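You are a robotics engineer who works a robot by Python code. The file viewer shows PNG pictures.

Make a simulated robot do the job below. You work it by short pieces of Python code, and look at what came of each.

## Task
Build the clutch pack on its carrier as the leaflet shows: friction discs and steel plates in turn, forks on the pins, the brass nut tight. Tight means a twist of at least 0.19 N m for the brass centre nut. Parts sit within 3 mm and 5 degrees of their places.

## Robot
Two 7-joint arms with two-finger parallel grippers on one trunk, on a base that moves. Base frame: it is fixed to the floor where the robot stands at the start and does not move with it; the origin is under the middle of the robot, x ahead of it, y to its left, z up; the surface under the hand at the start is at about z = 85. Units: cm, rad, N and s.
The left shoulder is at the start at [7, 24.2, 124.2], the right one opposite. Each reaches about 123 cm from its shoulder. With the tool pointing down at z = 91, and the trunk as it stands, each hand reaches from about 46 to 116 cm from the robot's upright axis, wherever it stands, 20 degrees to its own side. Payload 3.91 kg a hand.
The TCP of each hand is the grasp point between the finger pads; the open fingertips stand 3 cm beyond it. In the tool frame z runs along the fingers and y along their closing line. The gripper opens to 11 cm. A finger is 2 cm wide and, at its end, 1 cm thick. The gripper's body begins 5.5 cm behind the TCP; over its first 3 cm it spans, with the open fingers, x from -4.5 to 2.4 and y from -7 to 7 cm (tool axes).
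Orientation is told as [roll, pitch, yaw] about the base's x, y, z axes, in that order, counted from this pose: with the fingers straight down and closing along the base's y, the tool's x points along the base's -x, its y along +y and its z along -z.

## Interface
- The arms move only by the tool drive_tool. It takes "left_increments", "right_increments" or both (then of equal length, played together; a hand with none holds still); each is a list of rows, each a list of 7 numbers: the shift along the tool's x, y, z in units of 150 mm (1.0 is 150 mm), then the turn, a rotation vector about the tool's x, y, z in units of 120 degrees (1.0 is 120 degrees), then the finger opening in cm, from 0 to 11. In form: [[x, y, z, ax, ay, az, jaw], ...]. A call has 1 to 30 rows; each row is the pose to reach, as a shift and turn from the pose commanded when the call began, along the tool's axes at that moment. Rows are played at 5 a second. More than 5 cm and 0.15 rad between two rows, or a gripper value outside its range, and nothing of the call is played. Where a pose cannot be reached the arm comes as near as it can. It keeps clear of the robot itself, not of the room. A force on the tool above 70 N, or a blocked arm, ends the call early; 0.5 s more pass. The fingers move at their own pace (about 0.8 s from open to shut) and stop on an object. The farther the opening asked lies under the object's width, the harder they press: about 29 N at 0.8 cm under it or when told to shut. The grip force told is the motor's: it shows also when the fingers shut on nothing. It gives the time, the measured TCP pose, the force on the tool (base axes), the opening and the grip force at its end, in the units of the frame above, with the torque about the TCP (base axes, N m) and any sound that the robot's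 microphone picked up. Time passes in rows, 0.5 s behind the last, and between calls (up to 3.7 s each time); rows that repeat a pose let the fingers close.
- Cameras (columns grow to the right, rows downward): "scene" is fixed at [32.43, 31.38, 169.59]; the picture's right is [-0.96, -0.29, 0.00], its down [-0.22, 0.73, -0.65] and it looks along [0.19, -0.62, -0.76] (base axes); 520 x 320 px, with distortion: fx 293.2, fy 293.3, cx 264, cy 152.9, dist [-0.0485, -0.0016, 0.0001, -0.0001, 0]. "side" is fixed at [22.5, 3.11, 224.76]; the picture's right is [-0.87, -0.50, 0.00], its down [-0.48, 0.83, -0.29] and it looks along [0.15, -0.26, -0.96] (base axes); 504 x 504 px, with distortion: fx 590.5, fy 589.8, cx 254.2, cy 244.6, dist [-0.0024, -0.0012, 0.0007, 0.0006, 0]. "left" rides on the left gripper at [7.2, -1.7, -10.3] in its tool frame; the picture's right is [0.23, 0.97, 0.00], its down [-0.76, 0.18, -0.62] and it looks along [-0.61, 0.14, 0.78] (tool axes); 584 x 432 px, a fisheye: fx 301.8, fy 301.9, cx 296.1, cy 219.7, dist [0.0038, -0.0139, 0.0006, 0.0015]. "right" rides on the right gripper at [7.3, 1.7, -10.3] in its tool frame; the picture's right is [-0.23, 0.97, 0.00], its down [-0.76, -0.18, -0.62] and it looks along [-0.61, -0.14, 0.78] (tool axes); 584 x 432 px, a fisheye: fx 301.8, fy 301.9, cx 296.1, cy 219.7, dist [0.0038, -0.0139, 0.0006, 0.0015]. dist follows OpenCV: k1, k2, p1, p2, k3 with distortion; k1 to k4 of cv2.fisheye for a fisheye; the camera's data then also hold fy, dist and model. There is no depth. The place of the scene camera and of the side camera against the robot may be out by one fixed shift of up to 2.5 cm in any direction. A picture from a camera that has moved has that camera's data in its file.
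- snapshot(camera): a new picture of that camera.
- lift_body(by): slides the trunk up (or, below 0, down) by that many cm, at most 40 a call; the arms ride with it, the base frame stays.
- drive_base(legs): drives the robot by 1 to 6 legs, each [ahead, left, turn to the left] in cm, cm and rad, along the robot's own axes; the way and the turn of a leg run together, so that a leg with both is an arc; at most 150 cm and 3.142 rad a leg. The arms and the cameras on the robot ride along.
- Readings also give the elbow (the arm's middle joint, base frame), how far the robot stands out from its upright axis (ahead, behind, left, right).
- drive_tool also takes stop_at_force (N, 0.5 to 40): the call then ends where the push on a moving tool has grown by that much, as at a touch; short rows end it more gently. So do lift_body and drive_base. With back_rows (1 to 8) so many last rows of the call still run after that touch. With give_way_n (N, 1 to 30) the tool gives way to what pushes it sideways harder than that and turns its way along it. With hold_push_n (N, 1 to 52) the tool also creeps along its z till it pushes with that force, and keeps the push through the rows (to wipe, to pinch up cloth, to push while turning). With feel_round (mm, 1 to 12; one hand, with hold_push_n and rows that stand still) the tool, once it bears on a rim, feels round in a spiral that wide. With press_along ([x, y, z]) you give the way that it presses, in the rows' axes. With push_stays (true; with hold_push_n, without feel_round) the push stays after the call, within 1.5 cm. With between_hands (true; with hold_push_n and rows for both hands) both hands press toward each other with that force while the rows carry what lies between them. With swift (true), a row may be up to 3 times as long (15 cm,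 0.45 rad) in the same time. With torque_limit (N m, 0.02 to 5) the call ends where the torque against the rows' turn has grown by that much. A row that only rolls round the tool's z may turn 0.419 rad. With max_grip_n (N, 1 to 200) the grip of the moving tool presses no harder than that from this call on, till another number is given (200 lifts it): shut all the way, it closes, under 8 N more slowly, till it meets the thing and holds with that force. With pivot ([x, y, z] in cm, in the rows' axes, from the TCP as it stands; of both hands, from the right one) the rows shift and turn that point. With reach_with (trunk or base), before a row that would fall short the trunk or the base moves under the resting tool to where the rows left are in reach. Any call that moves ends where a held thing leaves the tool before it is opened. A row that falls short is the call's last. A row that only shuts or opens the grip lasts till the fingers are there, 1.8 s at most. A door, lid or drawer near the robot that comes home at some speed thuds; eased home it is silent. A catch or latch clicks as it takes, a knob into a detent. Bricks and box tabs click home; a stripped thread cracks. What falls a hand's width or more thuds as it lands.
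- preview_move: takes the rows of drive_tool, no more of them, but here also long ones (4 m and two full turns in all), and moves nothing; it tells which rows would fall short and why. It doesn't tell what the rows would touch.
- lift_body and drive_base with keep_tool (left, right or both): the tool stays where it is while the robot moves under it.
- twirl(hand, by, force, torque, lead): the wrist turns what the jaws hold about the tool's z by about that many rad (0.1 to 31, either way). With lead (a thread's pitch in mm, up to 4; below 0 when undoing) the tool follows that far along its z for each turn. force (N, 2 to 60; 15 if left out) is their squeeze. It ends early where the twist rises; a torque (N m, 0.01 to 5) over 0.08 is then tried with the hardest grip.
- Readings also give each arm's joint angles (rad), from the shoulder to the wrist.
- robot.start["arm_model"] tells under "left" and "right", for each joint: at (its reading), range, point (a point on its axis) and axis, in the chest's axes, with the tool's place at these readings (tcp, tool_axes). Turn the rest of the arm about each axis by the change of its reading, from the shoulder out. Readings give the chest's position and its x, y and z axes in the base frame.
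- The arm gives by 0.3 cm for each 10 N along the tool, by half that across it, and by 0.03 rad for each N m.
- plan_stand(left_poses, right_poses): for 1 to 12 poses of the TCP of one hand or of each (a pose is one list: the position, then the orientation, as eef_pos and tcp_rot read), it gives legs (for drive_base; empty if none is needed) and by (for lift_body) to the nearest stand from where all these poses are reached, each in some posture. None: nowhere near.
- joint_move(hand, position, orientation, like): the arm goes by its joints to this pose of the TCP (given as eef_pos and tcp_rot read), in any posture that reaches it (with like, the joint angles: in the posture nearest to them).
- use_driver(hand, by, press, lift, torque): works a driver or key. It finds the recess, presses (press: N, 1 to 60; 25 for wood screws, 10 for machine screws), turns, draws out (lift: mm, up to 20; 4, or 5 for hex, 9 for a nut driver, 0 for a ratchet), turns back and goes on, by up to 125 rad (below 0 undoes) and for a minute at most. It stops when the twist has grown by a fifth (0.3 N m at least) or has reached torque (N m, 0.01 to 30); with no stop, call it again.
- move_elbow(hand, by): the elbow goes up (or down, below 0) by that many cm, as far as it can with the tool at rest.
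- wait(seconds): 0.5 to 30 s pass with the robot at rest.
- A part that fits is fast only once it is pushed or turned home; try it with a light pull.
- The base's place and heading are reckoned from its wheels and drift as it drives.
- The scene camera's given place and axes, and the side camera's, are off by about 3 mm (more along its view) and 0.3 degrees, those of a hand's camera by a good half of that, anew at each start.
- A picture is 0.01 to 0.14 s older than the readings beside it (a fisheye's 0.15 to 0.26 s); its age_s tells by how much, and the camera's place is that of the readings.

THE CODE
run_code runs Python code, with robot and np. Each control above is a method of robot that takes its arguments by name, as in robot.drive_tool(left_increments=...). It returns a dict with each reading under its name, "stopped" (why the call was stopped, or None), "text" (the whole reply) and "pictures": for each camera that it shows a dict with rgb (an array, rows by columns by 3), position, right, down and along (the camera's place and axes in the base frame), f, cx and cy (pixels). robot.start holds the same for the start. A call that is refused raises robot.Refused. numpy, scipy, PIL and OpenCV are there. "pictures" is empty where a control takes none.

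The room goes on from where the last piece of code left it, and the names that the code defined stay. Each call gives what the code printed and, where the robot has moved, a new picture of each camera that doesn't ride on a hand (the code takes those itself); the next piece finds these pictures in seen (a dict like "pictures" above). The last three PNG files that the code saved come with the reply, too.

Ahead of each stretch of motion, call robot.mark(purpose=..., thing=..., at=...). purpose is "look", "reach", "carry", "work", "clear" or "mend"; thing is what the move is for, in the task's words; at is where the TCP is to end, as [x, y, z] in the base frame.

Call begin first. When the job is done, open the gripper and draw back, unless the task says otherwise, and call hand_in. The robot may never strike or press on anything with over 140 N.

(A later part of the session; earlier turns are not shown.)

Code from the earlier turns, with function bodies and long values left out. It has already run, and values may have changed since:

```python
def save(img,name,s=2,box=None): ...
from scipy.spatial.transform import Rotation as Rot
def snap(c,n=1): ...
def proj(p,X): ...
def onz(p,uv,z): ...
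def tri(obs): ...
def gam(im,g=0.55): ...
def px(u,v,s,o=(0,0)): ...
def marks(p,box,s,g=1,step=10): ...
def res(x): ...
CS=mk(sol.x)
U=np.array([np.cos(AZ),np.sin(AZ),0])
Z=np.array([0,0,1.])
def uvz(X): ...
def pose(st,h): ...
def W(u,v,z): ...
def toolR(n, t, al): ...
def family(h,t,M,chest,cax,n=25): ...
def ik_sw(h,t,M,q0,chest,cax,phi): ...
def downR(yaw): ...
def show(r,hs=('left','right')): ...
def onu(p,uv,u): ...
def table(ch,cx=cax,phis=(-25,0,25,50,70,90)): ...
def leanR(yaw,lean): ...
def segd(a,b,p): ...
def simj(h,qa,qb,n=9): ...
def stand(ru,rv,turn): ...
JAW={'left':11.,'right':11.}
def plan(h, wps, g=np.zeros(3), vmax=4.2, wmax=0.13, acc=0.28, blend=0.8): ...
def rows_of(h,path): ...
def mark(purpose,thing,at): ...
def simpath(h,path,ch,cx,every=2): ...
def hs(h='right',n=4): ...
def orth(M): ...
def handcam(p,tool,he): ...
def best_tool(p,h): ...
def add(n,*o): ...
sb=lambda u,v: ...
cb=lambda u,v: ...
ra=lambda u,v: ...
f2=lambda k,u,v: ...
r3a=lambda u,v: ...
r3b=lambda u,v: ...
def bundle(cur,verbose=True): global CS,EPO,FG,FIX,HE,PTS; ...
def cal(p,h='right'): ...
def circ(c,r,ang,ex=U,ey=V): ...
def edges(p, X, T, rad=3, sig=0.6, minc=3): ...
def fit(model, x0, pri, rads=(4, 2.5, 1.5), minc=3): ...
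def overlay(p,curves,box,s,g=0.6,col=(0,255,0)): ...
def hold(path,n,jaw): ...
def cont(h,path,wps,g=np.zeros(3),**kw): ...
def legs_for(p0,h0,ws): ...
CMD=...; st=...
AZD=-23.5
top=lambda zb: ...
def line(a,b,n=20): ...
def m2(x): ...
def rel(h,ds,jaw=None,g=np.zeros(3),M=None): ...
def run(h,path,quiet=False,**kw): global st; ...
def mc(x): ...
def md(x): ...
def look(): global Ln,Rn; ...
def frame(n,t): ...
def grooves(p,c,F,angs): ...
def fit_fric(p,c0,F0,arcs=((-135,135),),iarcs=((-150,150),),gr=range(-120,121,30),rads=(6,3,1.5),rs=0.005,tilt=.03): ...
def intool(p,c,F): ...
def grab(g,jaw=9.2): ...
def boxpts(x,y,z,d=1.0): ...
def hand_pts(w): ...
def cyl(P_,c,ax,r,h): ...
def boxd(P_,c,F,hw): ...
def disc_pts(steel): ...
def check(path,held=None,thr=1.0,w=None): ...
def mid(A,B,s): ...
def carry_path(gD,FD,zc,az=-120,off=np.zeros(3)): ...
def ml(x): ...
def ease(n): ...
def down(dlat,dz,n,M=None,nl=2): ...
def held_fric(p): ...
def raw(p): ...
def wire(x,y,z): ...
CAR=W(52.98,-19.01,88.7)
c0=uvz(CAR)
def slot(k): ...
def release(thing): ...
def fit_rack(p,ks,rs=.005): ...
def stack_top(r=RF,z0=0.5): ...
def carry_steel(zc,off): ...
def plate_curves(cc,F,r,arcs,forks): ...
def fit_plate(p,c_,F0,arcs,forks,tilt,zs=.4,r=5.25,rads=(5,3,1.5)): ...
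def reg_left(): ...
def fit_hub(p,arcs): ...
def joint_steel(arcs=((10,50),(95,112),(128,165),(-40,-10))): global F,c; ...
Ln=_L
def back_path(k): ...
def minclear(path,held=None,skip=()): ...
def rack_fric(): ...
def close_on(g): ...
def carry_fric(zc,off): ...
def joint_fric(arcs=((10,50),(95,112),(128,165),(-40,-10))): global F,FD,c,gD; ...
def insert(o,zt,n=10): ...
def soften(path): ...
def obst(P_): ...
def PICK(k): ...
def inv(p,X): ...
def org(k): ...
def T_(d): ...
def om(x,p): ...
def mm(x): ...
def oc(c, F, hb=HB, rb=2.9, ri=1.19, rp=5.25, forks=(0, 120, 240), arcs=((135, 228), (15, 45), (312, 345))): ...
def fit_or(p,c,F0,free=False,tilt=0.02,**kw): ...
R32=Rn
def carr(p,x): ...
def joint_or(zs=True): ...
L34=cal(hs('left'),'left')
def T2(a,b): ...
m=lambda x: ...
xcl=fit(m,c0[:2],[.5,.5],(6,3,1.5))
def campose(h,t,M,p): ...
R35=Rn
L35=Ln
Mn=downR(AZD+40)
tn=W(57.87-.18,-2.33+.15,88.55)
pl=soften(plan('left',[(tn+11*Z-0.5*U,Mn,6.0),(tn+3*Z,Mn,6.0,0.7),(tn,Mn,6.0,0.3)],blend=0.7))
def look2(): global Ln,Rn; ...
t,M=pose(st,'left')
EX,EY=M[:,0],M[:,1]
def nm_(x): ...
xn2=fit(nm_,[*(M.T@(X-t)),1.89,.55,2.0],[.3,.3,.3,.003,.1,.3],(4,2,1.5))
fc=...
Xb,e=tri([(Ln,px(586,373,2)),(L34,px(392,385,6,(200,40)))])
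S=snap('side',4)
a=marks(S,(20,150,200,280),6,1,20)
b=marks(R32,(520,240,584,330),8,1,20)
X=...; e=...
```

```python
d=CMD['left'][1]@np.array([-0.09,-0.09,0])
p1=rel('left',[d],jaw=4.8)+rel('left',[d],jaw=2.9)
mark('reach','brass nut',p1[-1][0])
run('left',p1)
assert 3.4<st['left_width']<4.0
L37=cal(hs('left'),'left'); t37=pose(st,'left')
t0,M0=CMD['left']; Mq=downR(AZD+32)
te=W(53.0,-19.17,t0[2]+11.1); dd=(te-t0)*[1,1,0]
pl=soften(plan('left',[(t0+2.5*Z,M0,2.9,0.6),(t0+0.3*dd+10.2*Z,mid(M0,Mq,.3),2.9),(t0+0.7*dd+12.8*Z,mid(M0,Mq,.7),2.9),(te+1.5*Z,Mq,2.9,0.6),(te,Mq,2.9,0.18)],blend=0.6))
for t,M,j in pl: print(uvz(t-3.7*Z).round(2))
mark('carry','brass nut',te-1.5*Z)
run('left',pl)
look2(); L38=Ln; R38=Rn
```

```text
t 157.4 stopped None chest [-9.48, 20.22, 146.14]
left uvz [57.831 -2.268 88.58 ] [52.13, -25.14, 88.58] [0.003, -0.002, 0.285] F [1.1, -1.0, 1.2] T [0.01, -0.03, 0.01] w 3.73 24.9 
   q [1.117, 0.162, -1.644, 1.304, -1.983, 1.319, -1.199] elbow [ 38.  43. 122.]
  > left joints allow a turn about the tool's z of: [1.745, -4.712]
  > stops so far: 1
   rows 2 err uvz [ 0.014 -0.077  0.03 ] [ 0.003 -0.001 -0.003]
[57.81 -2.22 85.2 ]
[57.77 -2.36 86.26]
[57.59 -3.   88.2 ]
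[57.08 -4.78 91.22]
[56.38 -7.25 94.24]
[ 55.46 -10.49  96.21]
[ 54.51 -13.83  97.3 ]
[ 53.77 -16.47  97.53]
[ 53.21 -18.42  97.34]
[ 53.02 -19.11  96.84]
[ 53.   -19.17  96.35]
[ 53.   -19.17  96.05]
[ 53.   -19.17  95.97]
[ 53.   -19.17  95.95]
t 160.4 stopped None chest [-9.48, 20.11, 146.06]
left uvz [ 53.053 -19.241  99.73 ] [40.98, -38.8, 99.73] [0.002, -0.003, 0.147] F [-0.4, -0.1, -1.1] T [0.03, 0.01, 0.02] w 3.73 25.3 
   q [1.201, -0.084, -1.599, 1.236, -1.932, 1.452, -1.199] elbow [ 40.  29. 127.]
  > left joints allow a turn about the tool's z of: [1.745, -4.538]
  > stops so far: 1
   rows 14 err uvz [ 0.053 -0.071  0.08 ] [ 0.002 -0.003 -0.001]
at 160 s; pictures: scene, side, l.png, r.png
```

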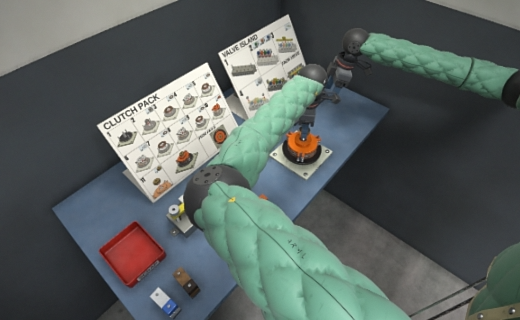

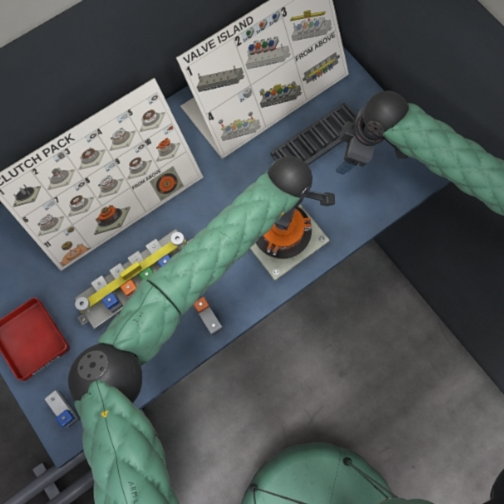

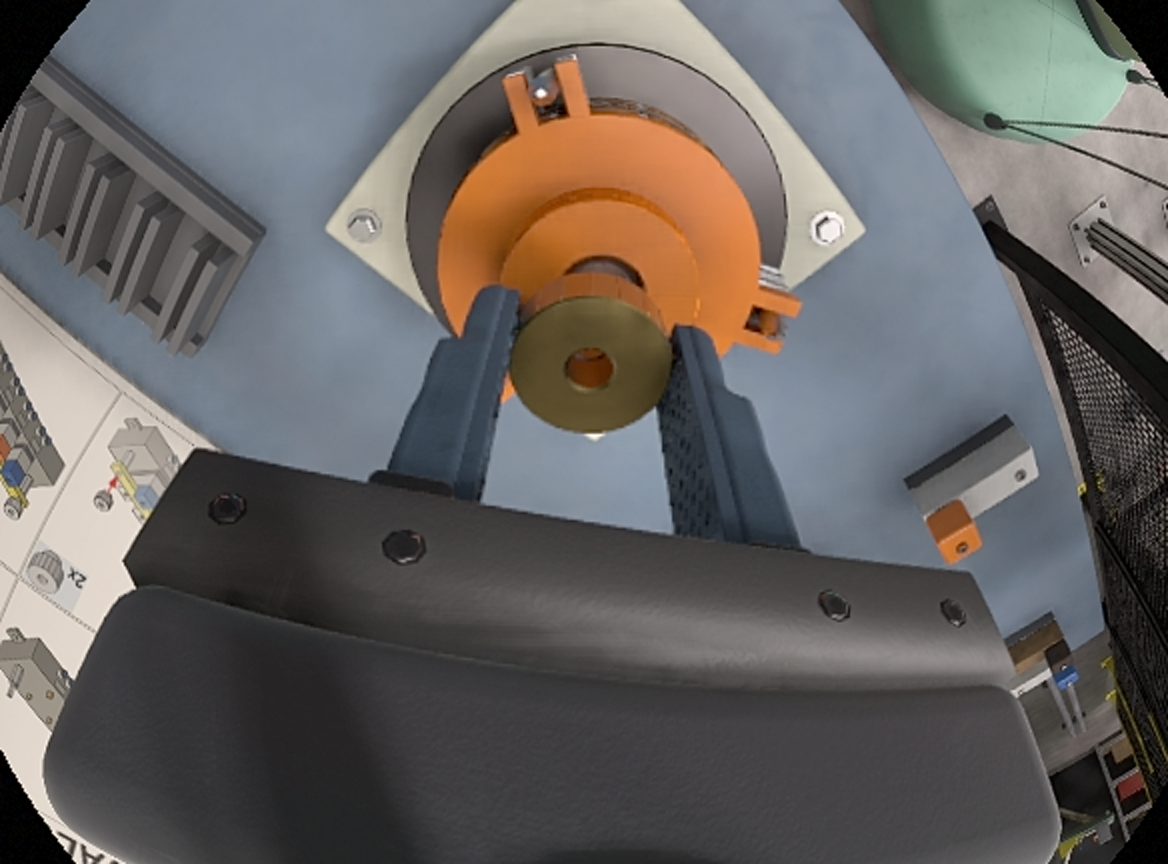

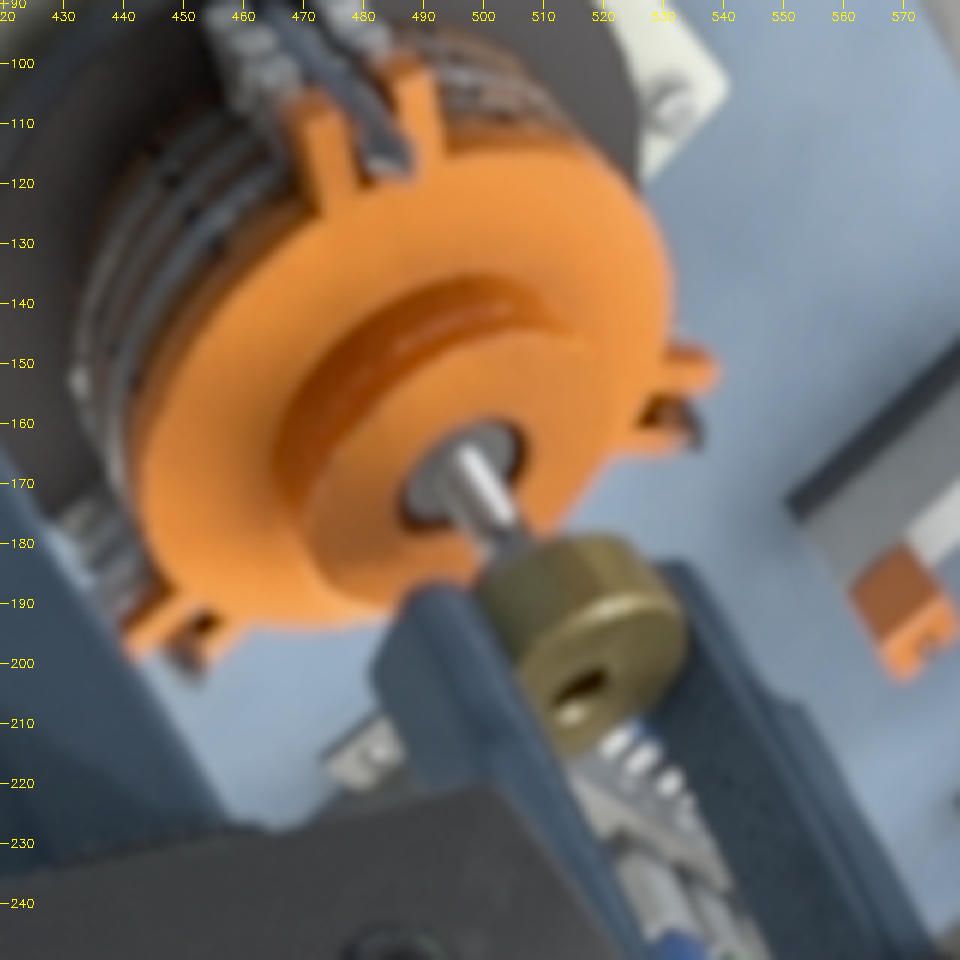

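```python
def regL(p,x0=(0,-0.16,0.1),show_=False):
    def m(x):
        cc=CAR+W(*x[:3]); pc=cc+W(x[3],x[4],3.45+x[5])
        return [(p,circ(cc,7.15,np.r_[a:b:3])) for a,b in ((135,225),(255,320))]+[(p,circ(pc,5.25,np.r_[a:b:3])) for a,b in ((135,175),(280,325))]+[(p,line(cc+W(a,b,-2.77),cc+W(a2,b2,-2.77))) for a,b,a2,b2 in ((-8,8.5,-4,8.5),(-8.5,-5,-8.5,8),(-5,-8.5,8,-8.5),(8.5,-8,8.5,-3))]
    x=fit(m,[*x0,0,0,0],[.3,.3,.3,.08,.08,.1],(5,3,1.5)); return x,[X for _,X in m(x)]
xL,csL=regL(Ln)
def regR(p):
    def m(x):
        cc=CAR+W(*x[:3]); pc=cc+W(xL[3],xL[4],3.45+x[3])
        return [(p,circ(cc,7.15,np.r_[165:220:3])),(p,circ(pc,5.25,np.r_[135:180:3])),(p,circ(pc,5.25,np.r_[15:40:3])),(p,circ(pc+1.47*Z,1.28,np.r_[0:360:12])),(p,circ(pc+1.47*Z,3.0,np.r_[200:300:5])),(p,circ(pc,3.0,np.r_[200:300:5]))]
    x=fit(m,[0,0,0,0],[.3,.3,.3,.1],(4,2,1.5)); return x,[X for _,X in m(x)]
xR,csR=regR(Rn)
Lq=dict(Ln,position=np.array(Ln['position'])-W(*xL[:3])); Rq=dict(Rn,position=np.array(Rn['position'])-W(*xR[:3]))
X,e=tri([(Lq,px(590,367,2)),(Rq,px(578,697,6,(420,90)))]); print(uvz(X-CAR),e)
def nm2(x):
    c=CAR+W(*x[:3])
    return [(Lq,circ(c,x[3],np.r_[-10:100:5])),(Lq,circ(c,x[3],np.r_[170:280:5])),(Lq,circ(c,x[4],np.r_[140:300:14])),(Lq,circ(c-x[5]*Z,x[3],np.r_[175:280:5])),
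            (Rq,circ(c,x[3],np.r_[30:150:6])),(Rq,circ(c-x[5]*Z,x[3],np.r_[190:265:6])),(Rq,circ(c,x[4],np.r_[0:360:20]))]
xq=fit(nm2,[*uvz(X-CAR),1.93,.57,1.3],[.3,.3,.3,.1,.05,.2],(3,2,1.5))
t,M=pose(st,'left'); print('nut top in tool',M.T@(CAR+W(*xq[:3])+W(*xL[:3])-t))
a=overlay(Lq,[X-W(*xL[:3]) for X in csL]+[X for p,X in nm2(xq) if p is Lq],np.array([160,0,440,230]),4,0.7)
b=overlay(Rq,[X-W(*xR[:3]) for X in csR]+[X for p,X in nm2(xq) if p is Rq]+[line(CAR+4.9*Z,CAR+10*Z,18),circ(CAR+6.7*Z,.45,np.r_[0:360:30])],np.array([450,130,550,222]),10,0.7)
save(np.hstack([a,b]),'d.png',1)
```

```text
fit [-0.001 -0.022 -0.024  0.098  0.14   0.007] sd [0.005 0.006 0.01  0.01  0.012 0.027] n 157 med px 0.21
fit [ 0.161  0.354 -0.374  0.297] sd [0.006 0.039 0.05  0.032] n 111 med px 0.19
[ 0.125 -0.358  9.783] [array([-1.9,  2.2]), array([ 0.7, -1.3])]
fit [ 0.023 -0.362  9.794  1.853  0.56   1.289] sd [0.006 0.007 0.012 0.004 0.007 0.011] n 123 med px 0.2
nut top in tool [ 0.128 -0.106  1.259]
at 160 s; pictures: none, as the robot has not moved
```

```python
save(a,'d1.png',1); save(b,'d2.png',1)
```

```text
at 160 s; pictures: d1.png, d2.png
```

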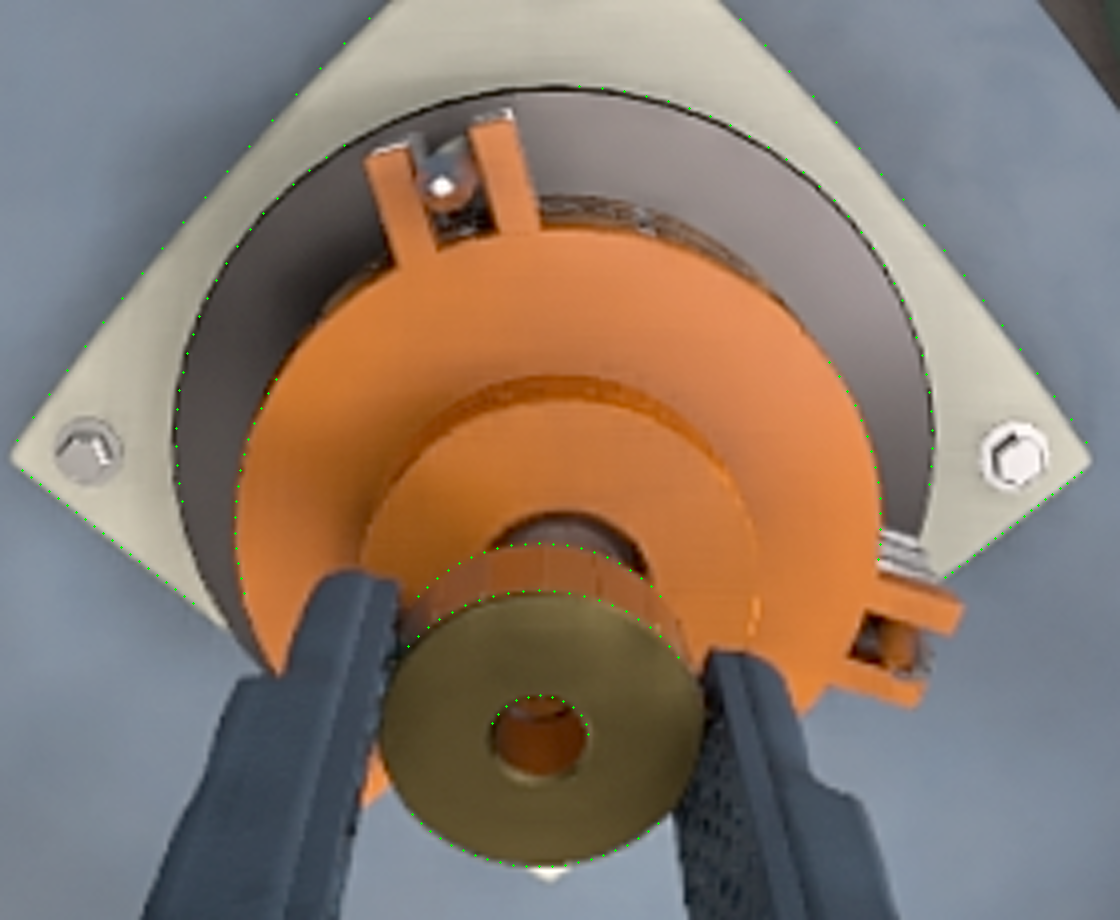

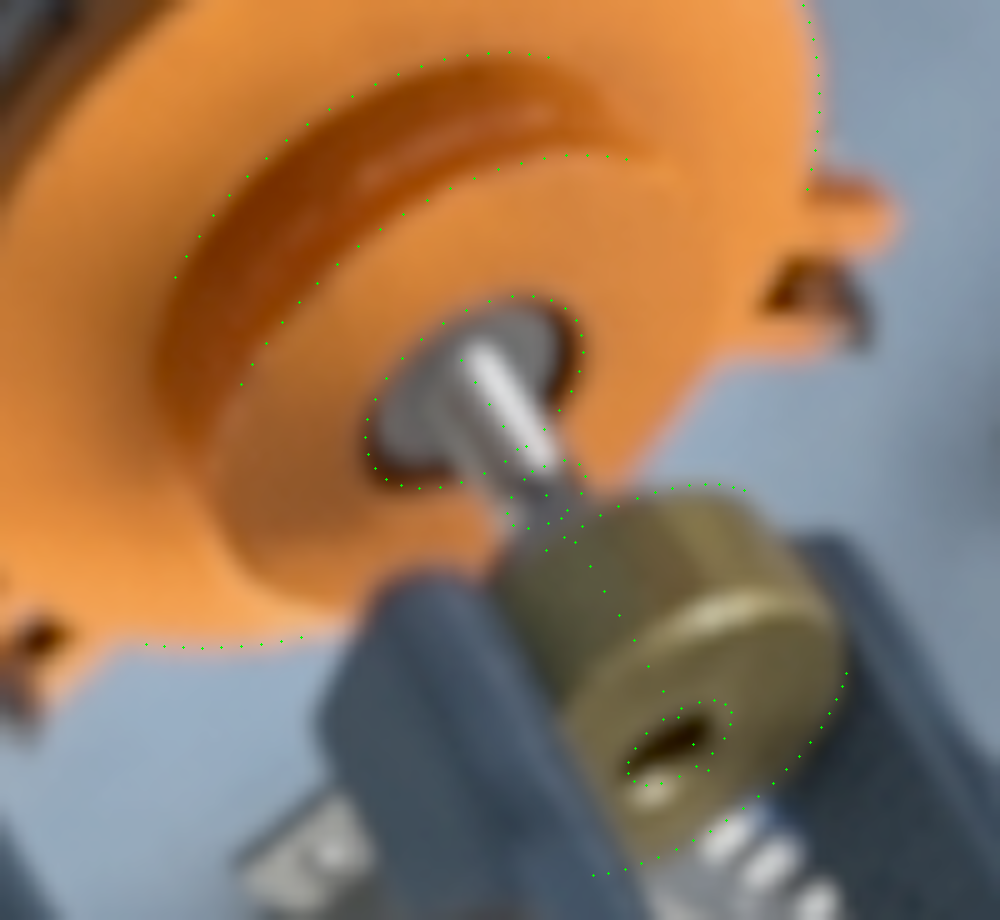

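```python
PO=np.array([0.07,0.05])
def regR(p):
    def m(x):
        cc=CAR+W(*x[:3]); pc=cc+W(*PO,3.45)
        return [(p,circ(pc,5.22,np.r_[135:185:3])),(p,circ(pc,5.22,np.r_[15:40:3])),(p,circ(pc,5.2,np.r_[260:340:4])),(p,circ(pc+1.45*Z,1.25,np.r_[0:360:12])),(p,circ(pc+1.45*Z,2.93,np.r_[200:300:5])),(p,circ(pc,2.97,np.r_[200:300:5]))]
    x=fit(m,[.15,.3,-.05],[.3,.3,.3],(3,2,1.5)); return x,[X for _,X in m(x)]
xR,csR=regR(Rn)
Rq=dict(Rn,position=np.array(Rn['position'])-W(*xR[:3]))
# stud in R35 (free view), registered in the same way
x35,_=regR(R35); R35q=dict(R35,position=np.array(R35['position'])-W(*x35))
L35q=dict(L34,rgb=L35['rgb'],position=np.array(L34['position'])-W(xcl[0]-c0[0],xcl[1]-c0[1],0))
print('stud top',[ (uvz(X-CAR),e) for X,e in [tri([(R35q,px(738,838,7,(400,60))),(L35q,px(665,373,5))])]])
print('bore',[ (uvz(X-CAR),e) for X,e in [tri([(R35q,px(691,749,7,(400,60))),(L35q,px(695,359,5))])]])
def nm2(x):
    c=CAR+W(*x[:3])
    return [(Lq,circ(c,x[3],np.r_[-10:100:5])),(Lq,circ(c,x[3],np.r_[170:280:5])),(Lq,circ(c,x[4],np.r_[140:300:14])),(Lq,circ(c-x[5]*Z,x[3],np.r_[175:280:5])),
            (Rq,circ(c,x[3],np.r_[30:150:6])),(Rq,circ(c-x[5]*Z,x[3],np.r_[190:235:5])),(Rq,circ(c,x[4],np.r_[180:320:20]))]
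xq=fit(nm2,[0.12,-.2,9.5,1.9,.57,1.3],[.3,.3,.3,.1,.05,.2],(3,2,1.5))
t,M=pose(st,'left'); print('nut top in tool',M.T@(CAR+W(*xq[:3])+W(*xL[:3])-t))
a=overlay(Lq,[X-W(*xL[:3]) for X in csL]+[X for p,X in nm2(xq) if p is Lq]+[circ(CAR+4.9*Z,1.08,np.r_[140:320:10])]+[circ(circ(CAR+4.35*Z,6.15,a),.2,np.r_[0:360:40]) for a in (120,240)],np.array([200,10,420,230]),6,0.7)
b=overlay(Rq,[X-W(*xR[:3]) for X in csR]+[X for p,X in nm2(xq) if p is Rq]+[line(CAR+4.9*Z,CAR+10*Z,18),circ(CAR+6.7*Z,.45,np.r_[0:360:30])],np.array([450,130,550,222]),10,0.7)
save(a,'d1.png',1); save(b,'d2.png',1)
```

```text
fit [ 0.123 -0.022  0.236] sd [0.008 0.029 0.023] n 116 med px 0.21
fit [-0.098 -0.142  0.224] sd [0.008 0.026 0.021] n 116 med px 0.13
stud top [(array([ 0.085, -0.079,  6.543]), [array([-0.1,  0.1]), array([ 0. , -0.1])])]
bore [(array([ 0.029, -0.005,  4.956]), [array([-0.3,  0.5]), array([ 0.1, -0.4])])]
fit [ 0.241 -0.142  9.298  1.931  0.588  1.353] sd [0.006 0.007 0.012 0.004 0.007 0.012] n 110 med px 0.15
nut top in tool [-0.173 -0.035  1.756]
at 160 s; pictures: d1.png, d2.png
```

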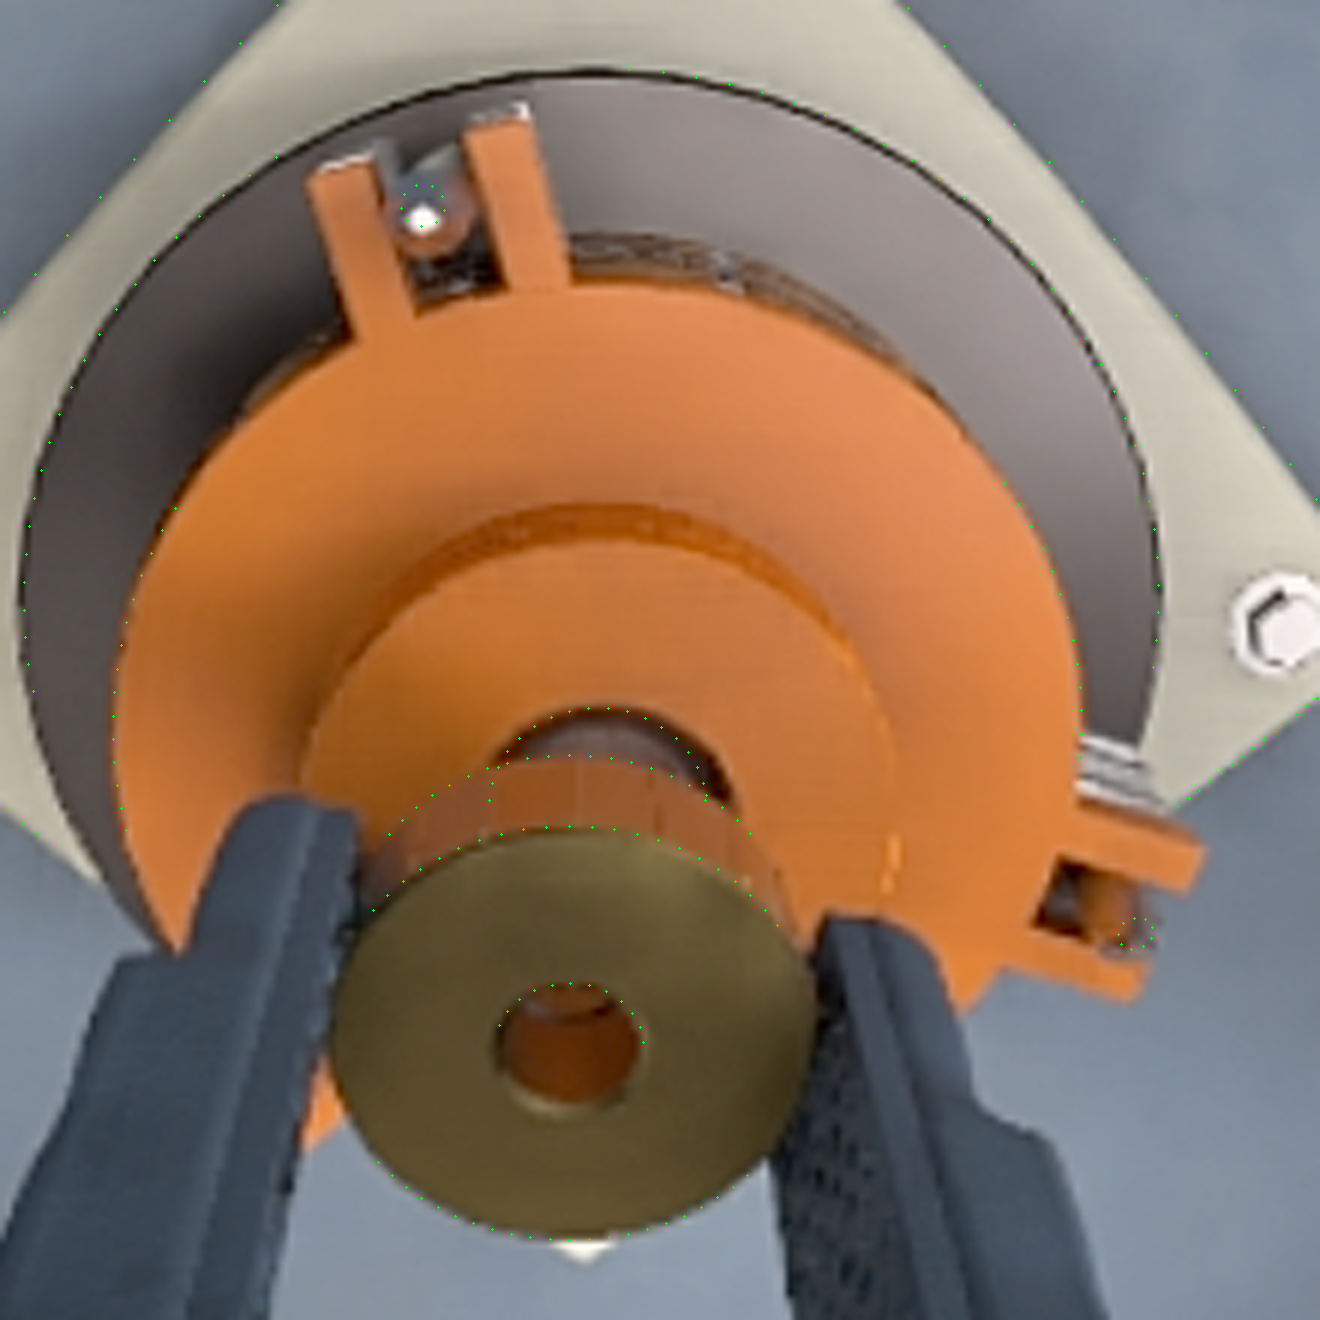

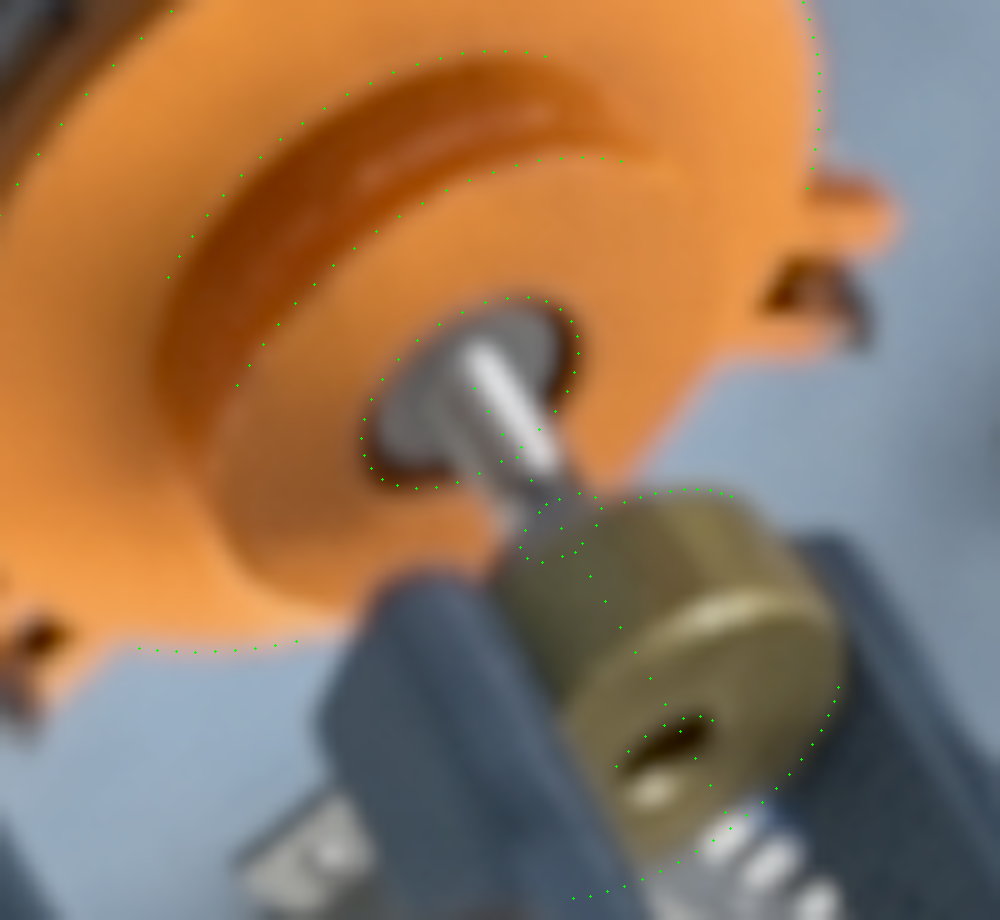

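```python
d=W(-.12,.28,0)
zs=[.12,.4,.75,1.05,1.28,1.45,1.6,1.73,1.85,1.97]
pl=rel('left',[d*min(1,(i+1)/3)-z*Z for i,z in enumerate(zs)])
mark('carry','brass nut',pl[-1][0])
run('left',pl,stop_at_force=4)
def nutfit(z0):
    global Lq,Rq,xL,xR
    look2()
    xL,csL=regL(Ln,xL[:3]); xR,csR=regR(Rn)
    Lq=dict(Ln,position=np.array(Ln['position'])-W(*xL[:3])-W(.05,.08,0)); Rq=dict(Rn,position=np.array(Rn['position'])-W(*xR[:3])-W(.09,0,-.1))
    t,M=pose(st,'left'); x0=uvz(t+M@[-.1,-.04,1.65]-CAR)-xL[:3]-[.05,.08,0]
    xq=fit(nm2,[*x0,1.915,.58,1.33],[.3,.3,.3,.01,.02,.03],(3,2,1.5))
    print('nut top rel stud axis/flange',xq[:3],'by arm',x0)
    a=overlay(Lq,[X for p,X in nm2(xq) if p is Lq],np.array([200,10,420,230]),4,0.7)
    b=overlay(Rq,[X for p,X in nm2(xq) if p is Rq]+[line(CAR+4.9*Z,CAR+10*Z,18)],np.array([450,130,550,218]),10,0.7)
    save(np.hstack([a,b]),'d1.png',1); return xq
xq=nutfit(8)
```

```text
t 162.3 stopped stopped in row 7 (left hand): the force on the tool changed by as much as was asked; the commanded pose now lies on the row's line, as far along as the tool got chest [-9.45, 20.06, 146.05]
left uvz [ 52.966 -18.941  98.38 ] [41.02, -38.49, 98.38] [0.001, -0.003, 0.147] F [0.3, -2.3, -4.1] T [-0.02, 0.0, 0.02] w 3.73 24.7 
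   q [1.189, -0.08, -1.609, 1.232, -1.941, 1.436, -1.201] elbow [ 39.  29. 126.]
  > left joints allow a turn about the tool's z of: [1.745, -4.538]
  > stops so far: 1
  > stopped in row 7 (left hand): the force on the tool changed by as much as was asked; the commanded pose now lies on the row's line, as far along as the tool got
   rows 10 err uvz [ 0.086 -0.051  0.7  ] [ 0.001 -0.003 -0.001]
fit [ 0.001 -0.016  0.093  0.095  0.133  0.054] sd [0.004 0.006 0.009 0.009 0.011 0.023] n 157 med px 0.2
fit [0.137 0.049 0.162] sd [0.008 0.032 0.025] n 111 med px 0.24
fit [ 0.014 -0.027  7.988  1.903  0.569  1.333] sd [0.008 0.009 0.017 0.004 0.008 0.013] n 108 med px 0.25
nut top rel stud axis/flange [ 0.014 -0.027  7.988] by arm [0.044 0.028 7.937]
at 162 s; pictures: scene, side, l.png, r.png, d1.png
```

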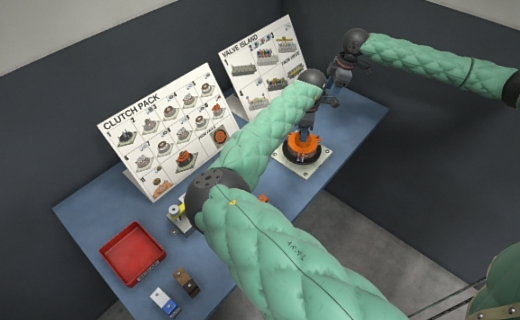

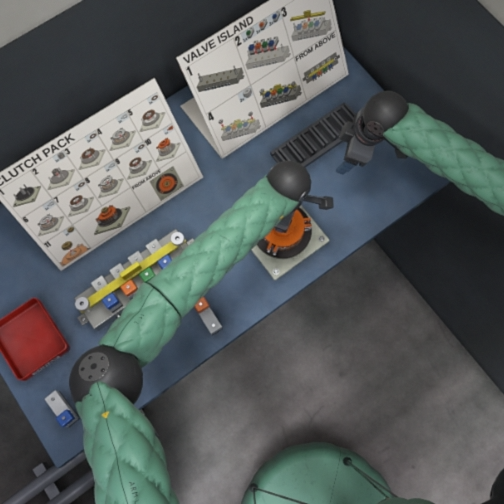

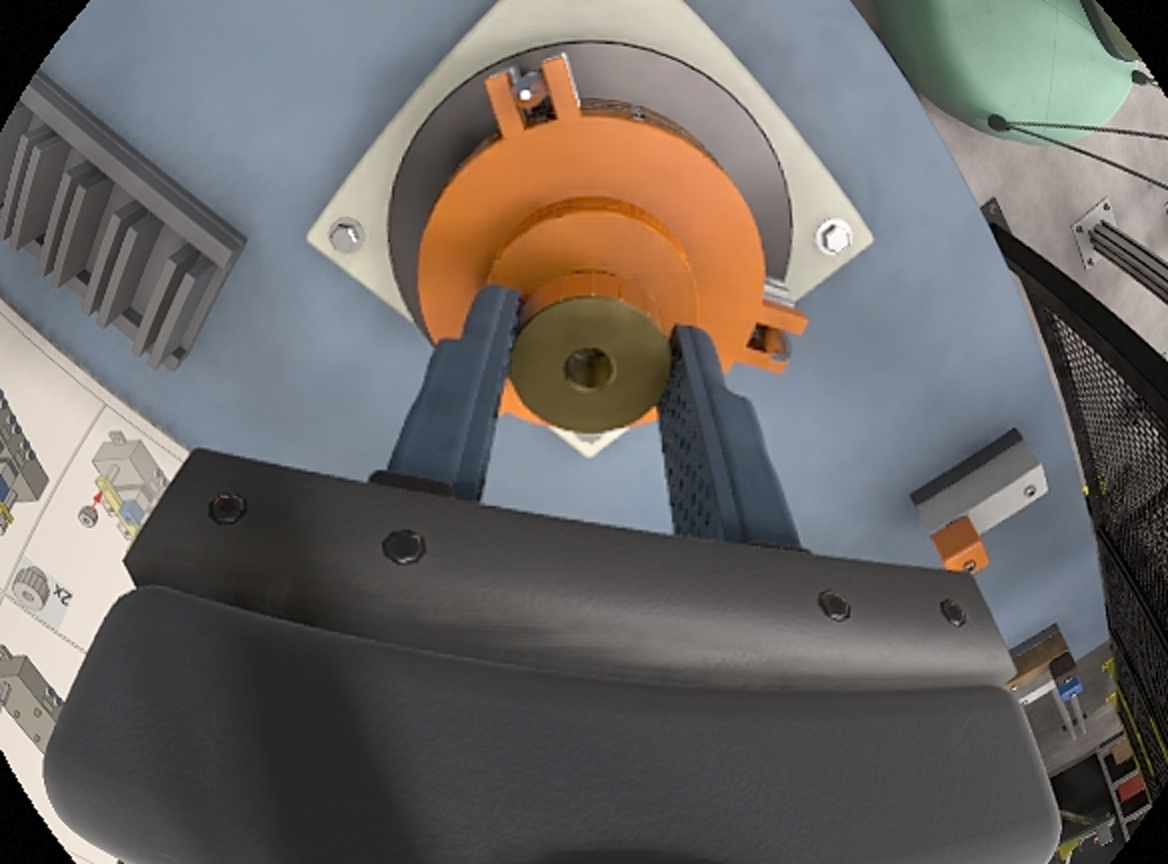

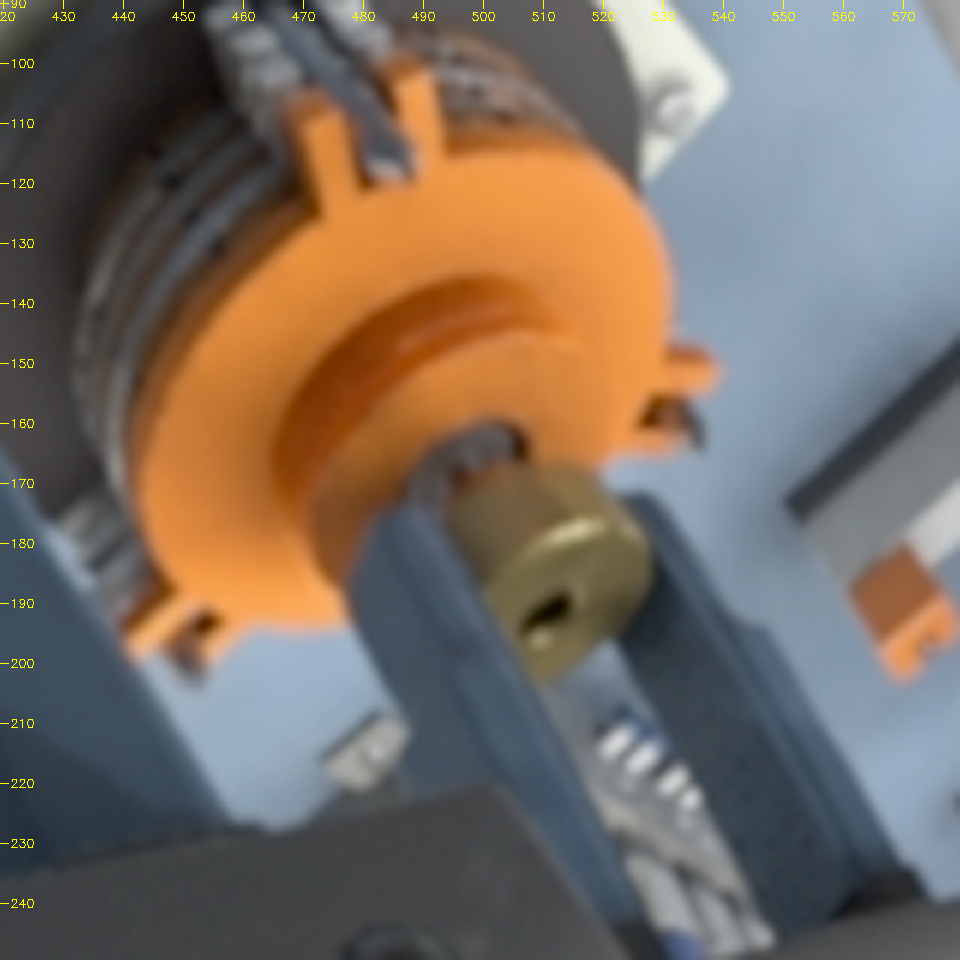

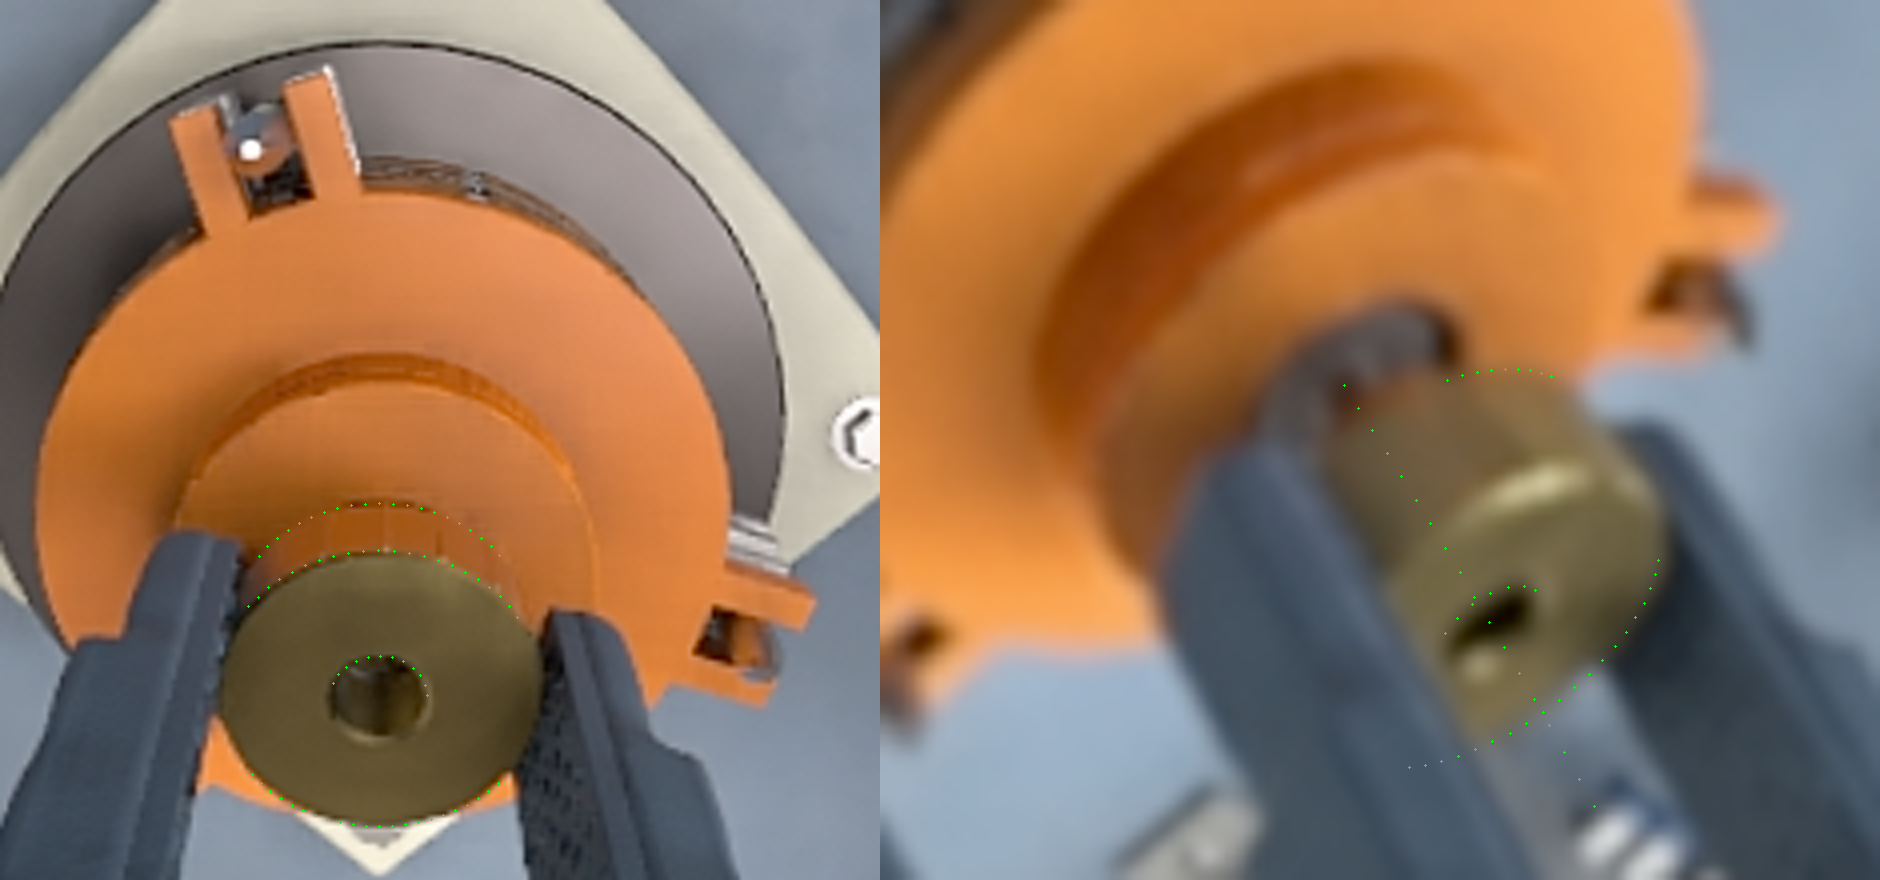

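```python
t0,M0=CMD['left']
pl=[(t0,M0@Rot.from_rotvec([0,0,a]).as_matrix(),2.9) for a in (.15,.42,.72,1.02,1.3,1.5)]
mark('work','brass nut',t0-0.1*Z)
run('left',pl,hold_push_n=4,torque_limit=0.25)
print(st['text'][-500:])
look2()
```

```text
t 164.0 stopped None chest [-9.48, 20.02, 145.96]
left uvz [ 52.954 -18.99   98.35 ] [40.99, -38.53, 98.35] [0.001, -0.003, -1.351] F [0.2, -5.9, 1.8] T [-0.05, -0.04, 0.02] w 3.73 25.3 
   q [1.278, -0.089, -1.738, 1.234, -1.817, 1.339, -2.669] elbow [ 41.  29. 130.]
  > left joints allow a turn about the tool's z of: [0.175, -6.109]
  > stops so far: 1
   rows 6 err uvz [ 0.074 -0.1   -0.03 ] [-0.003 -0.002  0.001]
 0.0, -0.01]
right_width: 7.21
right_grip_force: 0.1
right_joint angles: [0.459, 1.007, -0.508, 1.688, 1.155, -1.41, -0.342]
right_elbow: [-19.17, -51.17, 120.48]
left joints allow a turn about the tool's z of: [0.175, -6.109]
trunk travel left (down, up): [-90.6, 3.4]
robot x, y, heading: [-10.54, 21.55, -0.445]
stands out: [80.1, 27.0, 30.8, 79.3]
chest position: [-9.48, 20.02, 145.96]
chest axes: [[0.9015, -0.4327, -0.0095], [0.4328, 0.9015, 0.0061], [0.0059, -0.0096, 0.9999]]
stops so far: 1
at 164 s; pictures: scene, side, l.png, r.png
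```

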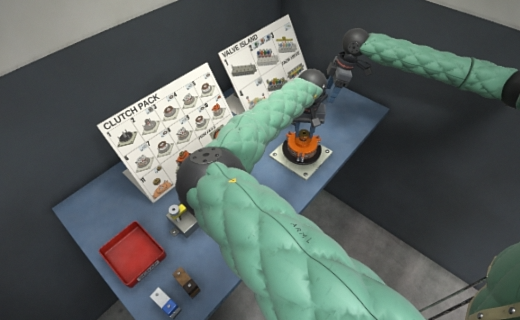

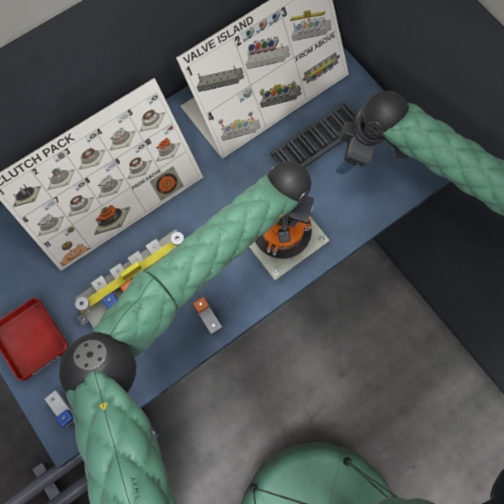

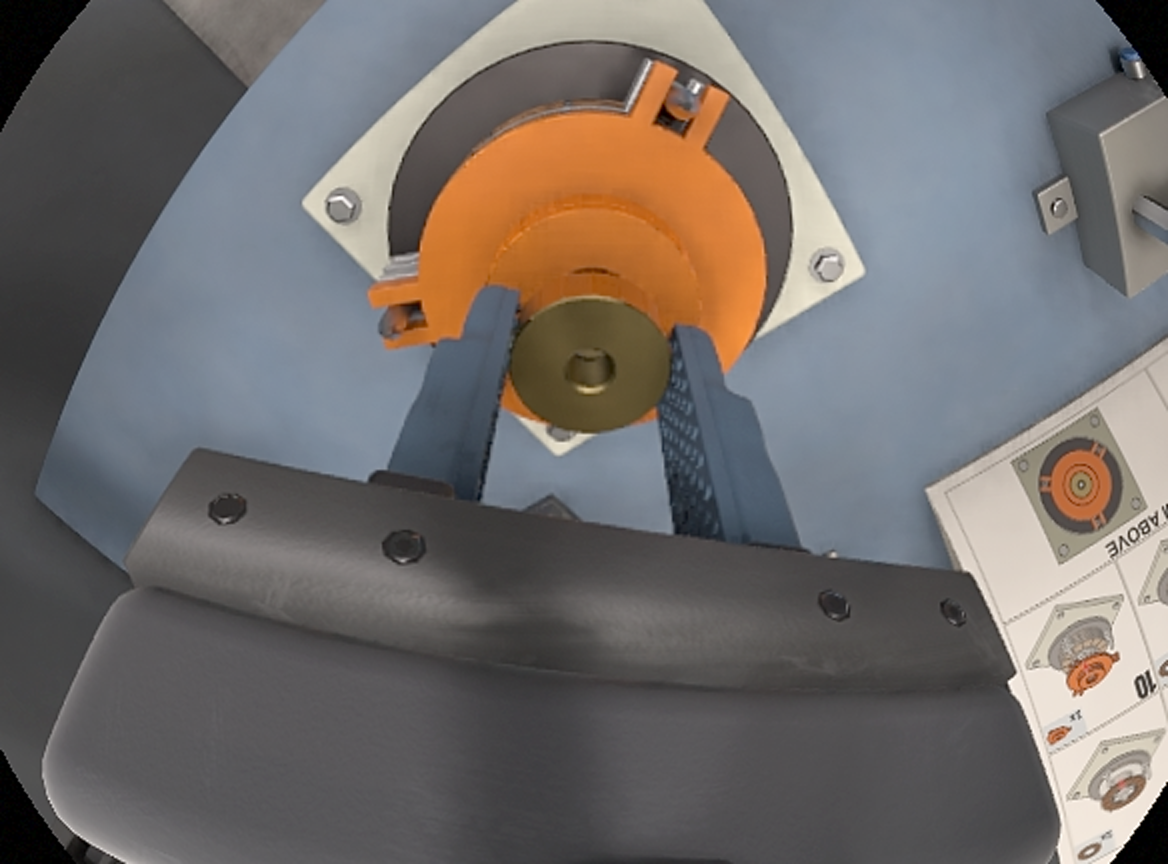

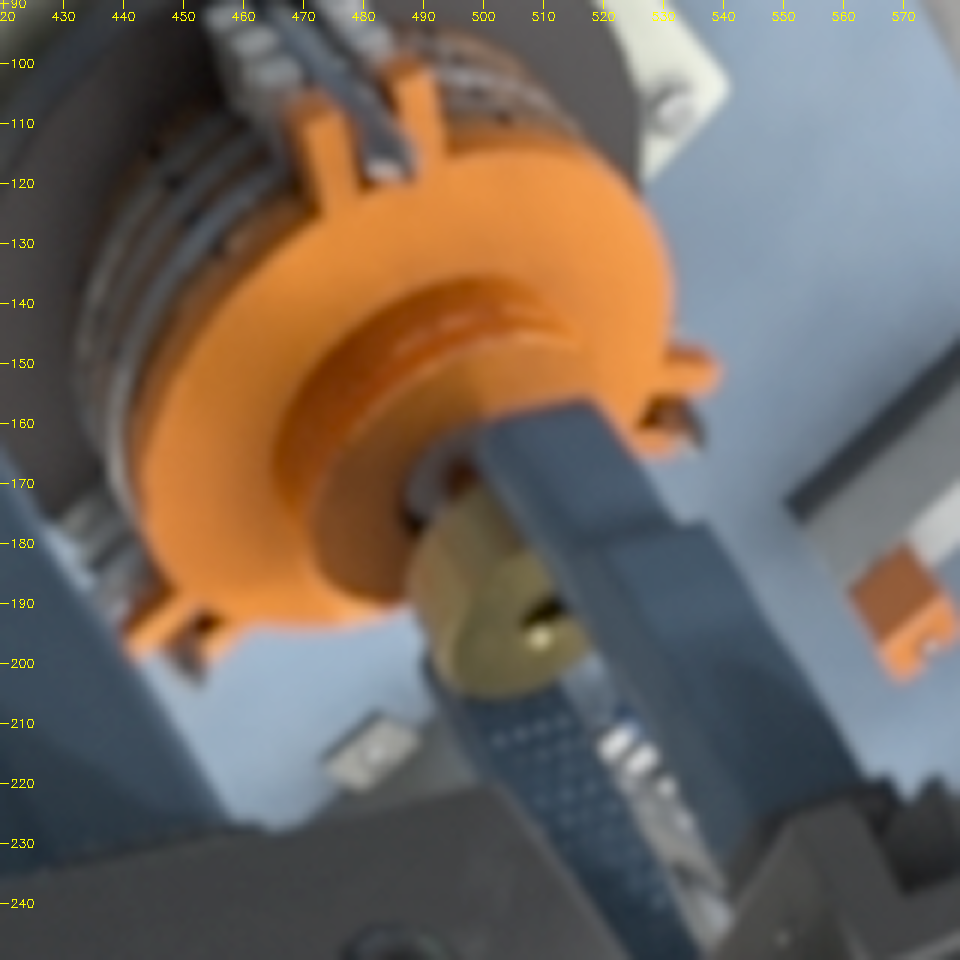

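```python
mark('work','brass nut',CMD['left'][0]-1.1*Z)
st=robot.twirl(hand='left',by=31,force=15,torque=0.3,lead=1.5)
print(st['text'])
CMD['left']=pose(st,'left'); JAW['left']=st['left_width']
look2()
```

```text
time: 233.4
left_eef_pos: [41.02, -38.41, 98.0]
left_tcp_rot: [0.002, -0.005, 1.336]
left_contact_force: [0.1, 0.2, -0.2]
left_mean force: [0.27, -0.01, -0.32]
left_wrist_torque: [0.04, -0.01, 0.01]
left_width: 5.75
left_grip_force: 0.0
left_joint angles: [1.312, -0.098, -1.792, 1.227, -1.761, 1.304, 0.023]
left_elbow: [48.96, 10.02, 131.84]
right_eef_pos: [35.38, -58.15, 102.75]
right_tcp_rot: [0.007, -0.246, 0.254]
right_contact_force: [0.8, 0.1, 0.4]
right_mean force: [0.19, -0.06, -0.05]
right_wrist_torque: [0.03, 0.0, 0.02]
right_width: 7.21
right_grip_force: 0.1
right_joint angles: [0.457, 1.009, -0.508, 1.689, 1.155, -1.41, -0.342]
right_elbow: [-19.35, -50.88, 120.25]
trunk travel left (down, up): [-90.6, 3.4]
robot x, y, heading: [-10.54, 21.56, -0.445]
stands out: [80.1, 27.0, 30.9, 79.3]
chest position: [-9.58, 19.99, 146.03]
chest axes: [[0.9015, -0.4326, -0.0094], [0.4326, 0.9016, 0.0057], [0.0061, -0.0092, 0.9999]]
stops so far: 1
fingers rolled: 23.44
strokes: 11
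stopped: the twist at the wrist rose to the torque asked for
at 233 s; pictures: scene, side, l.png, r.png
```

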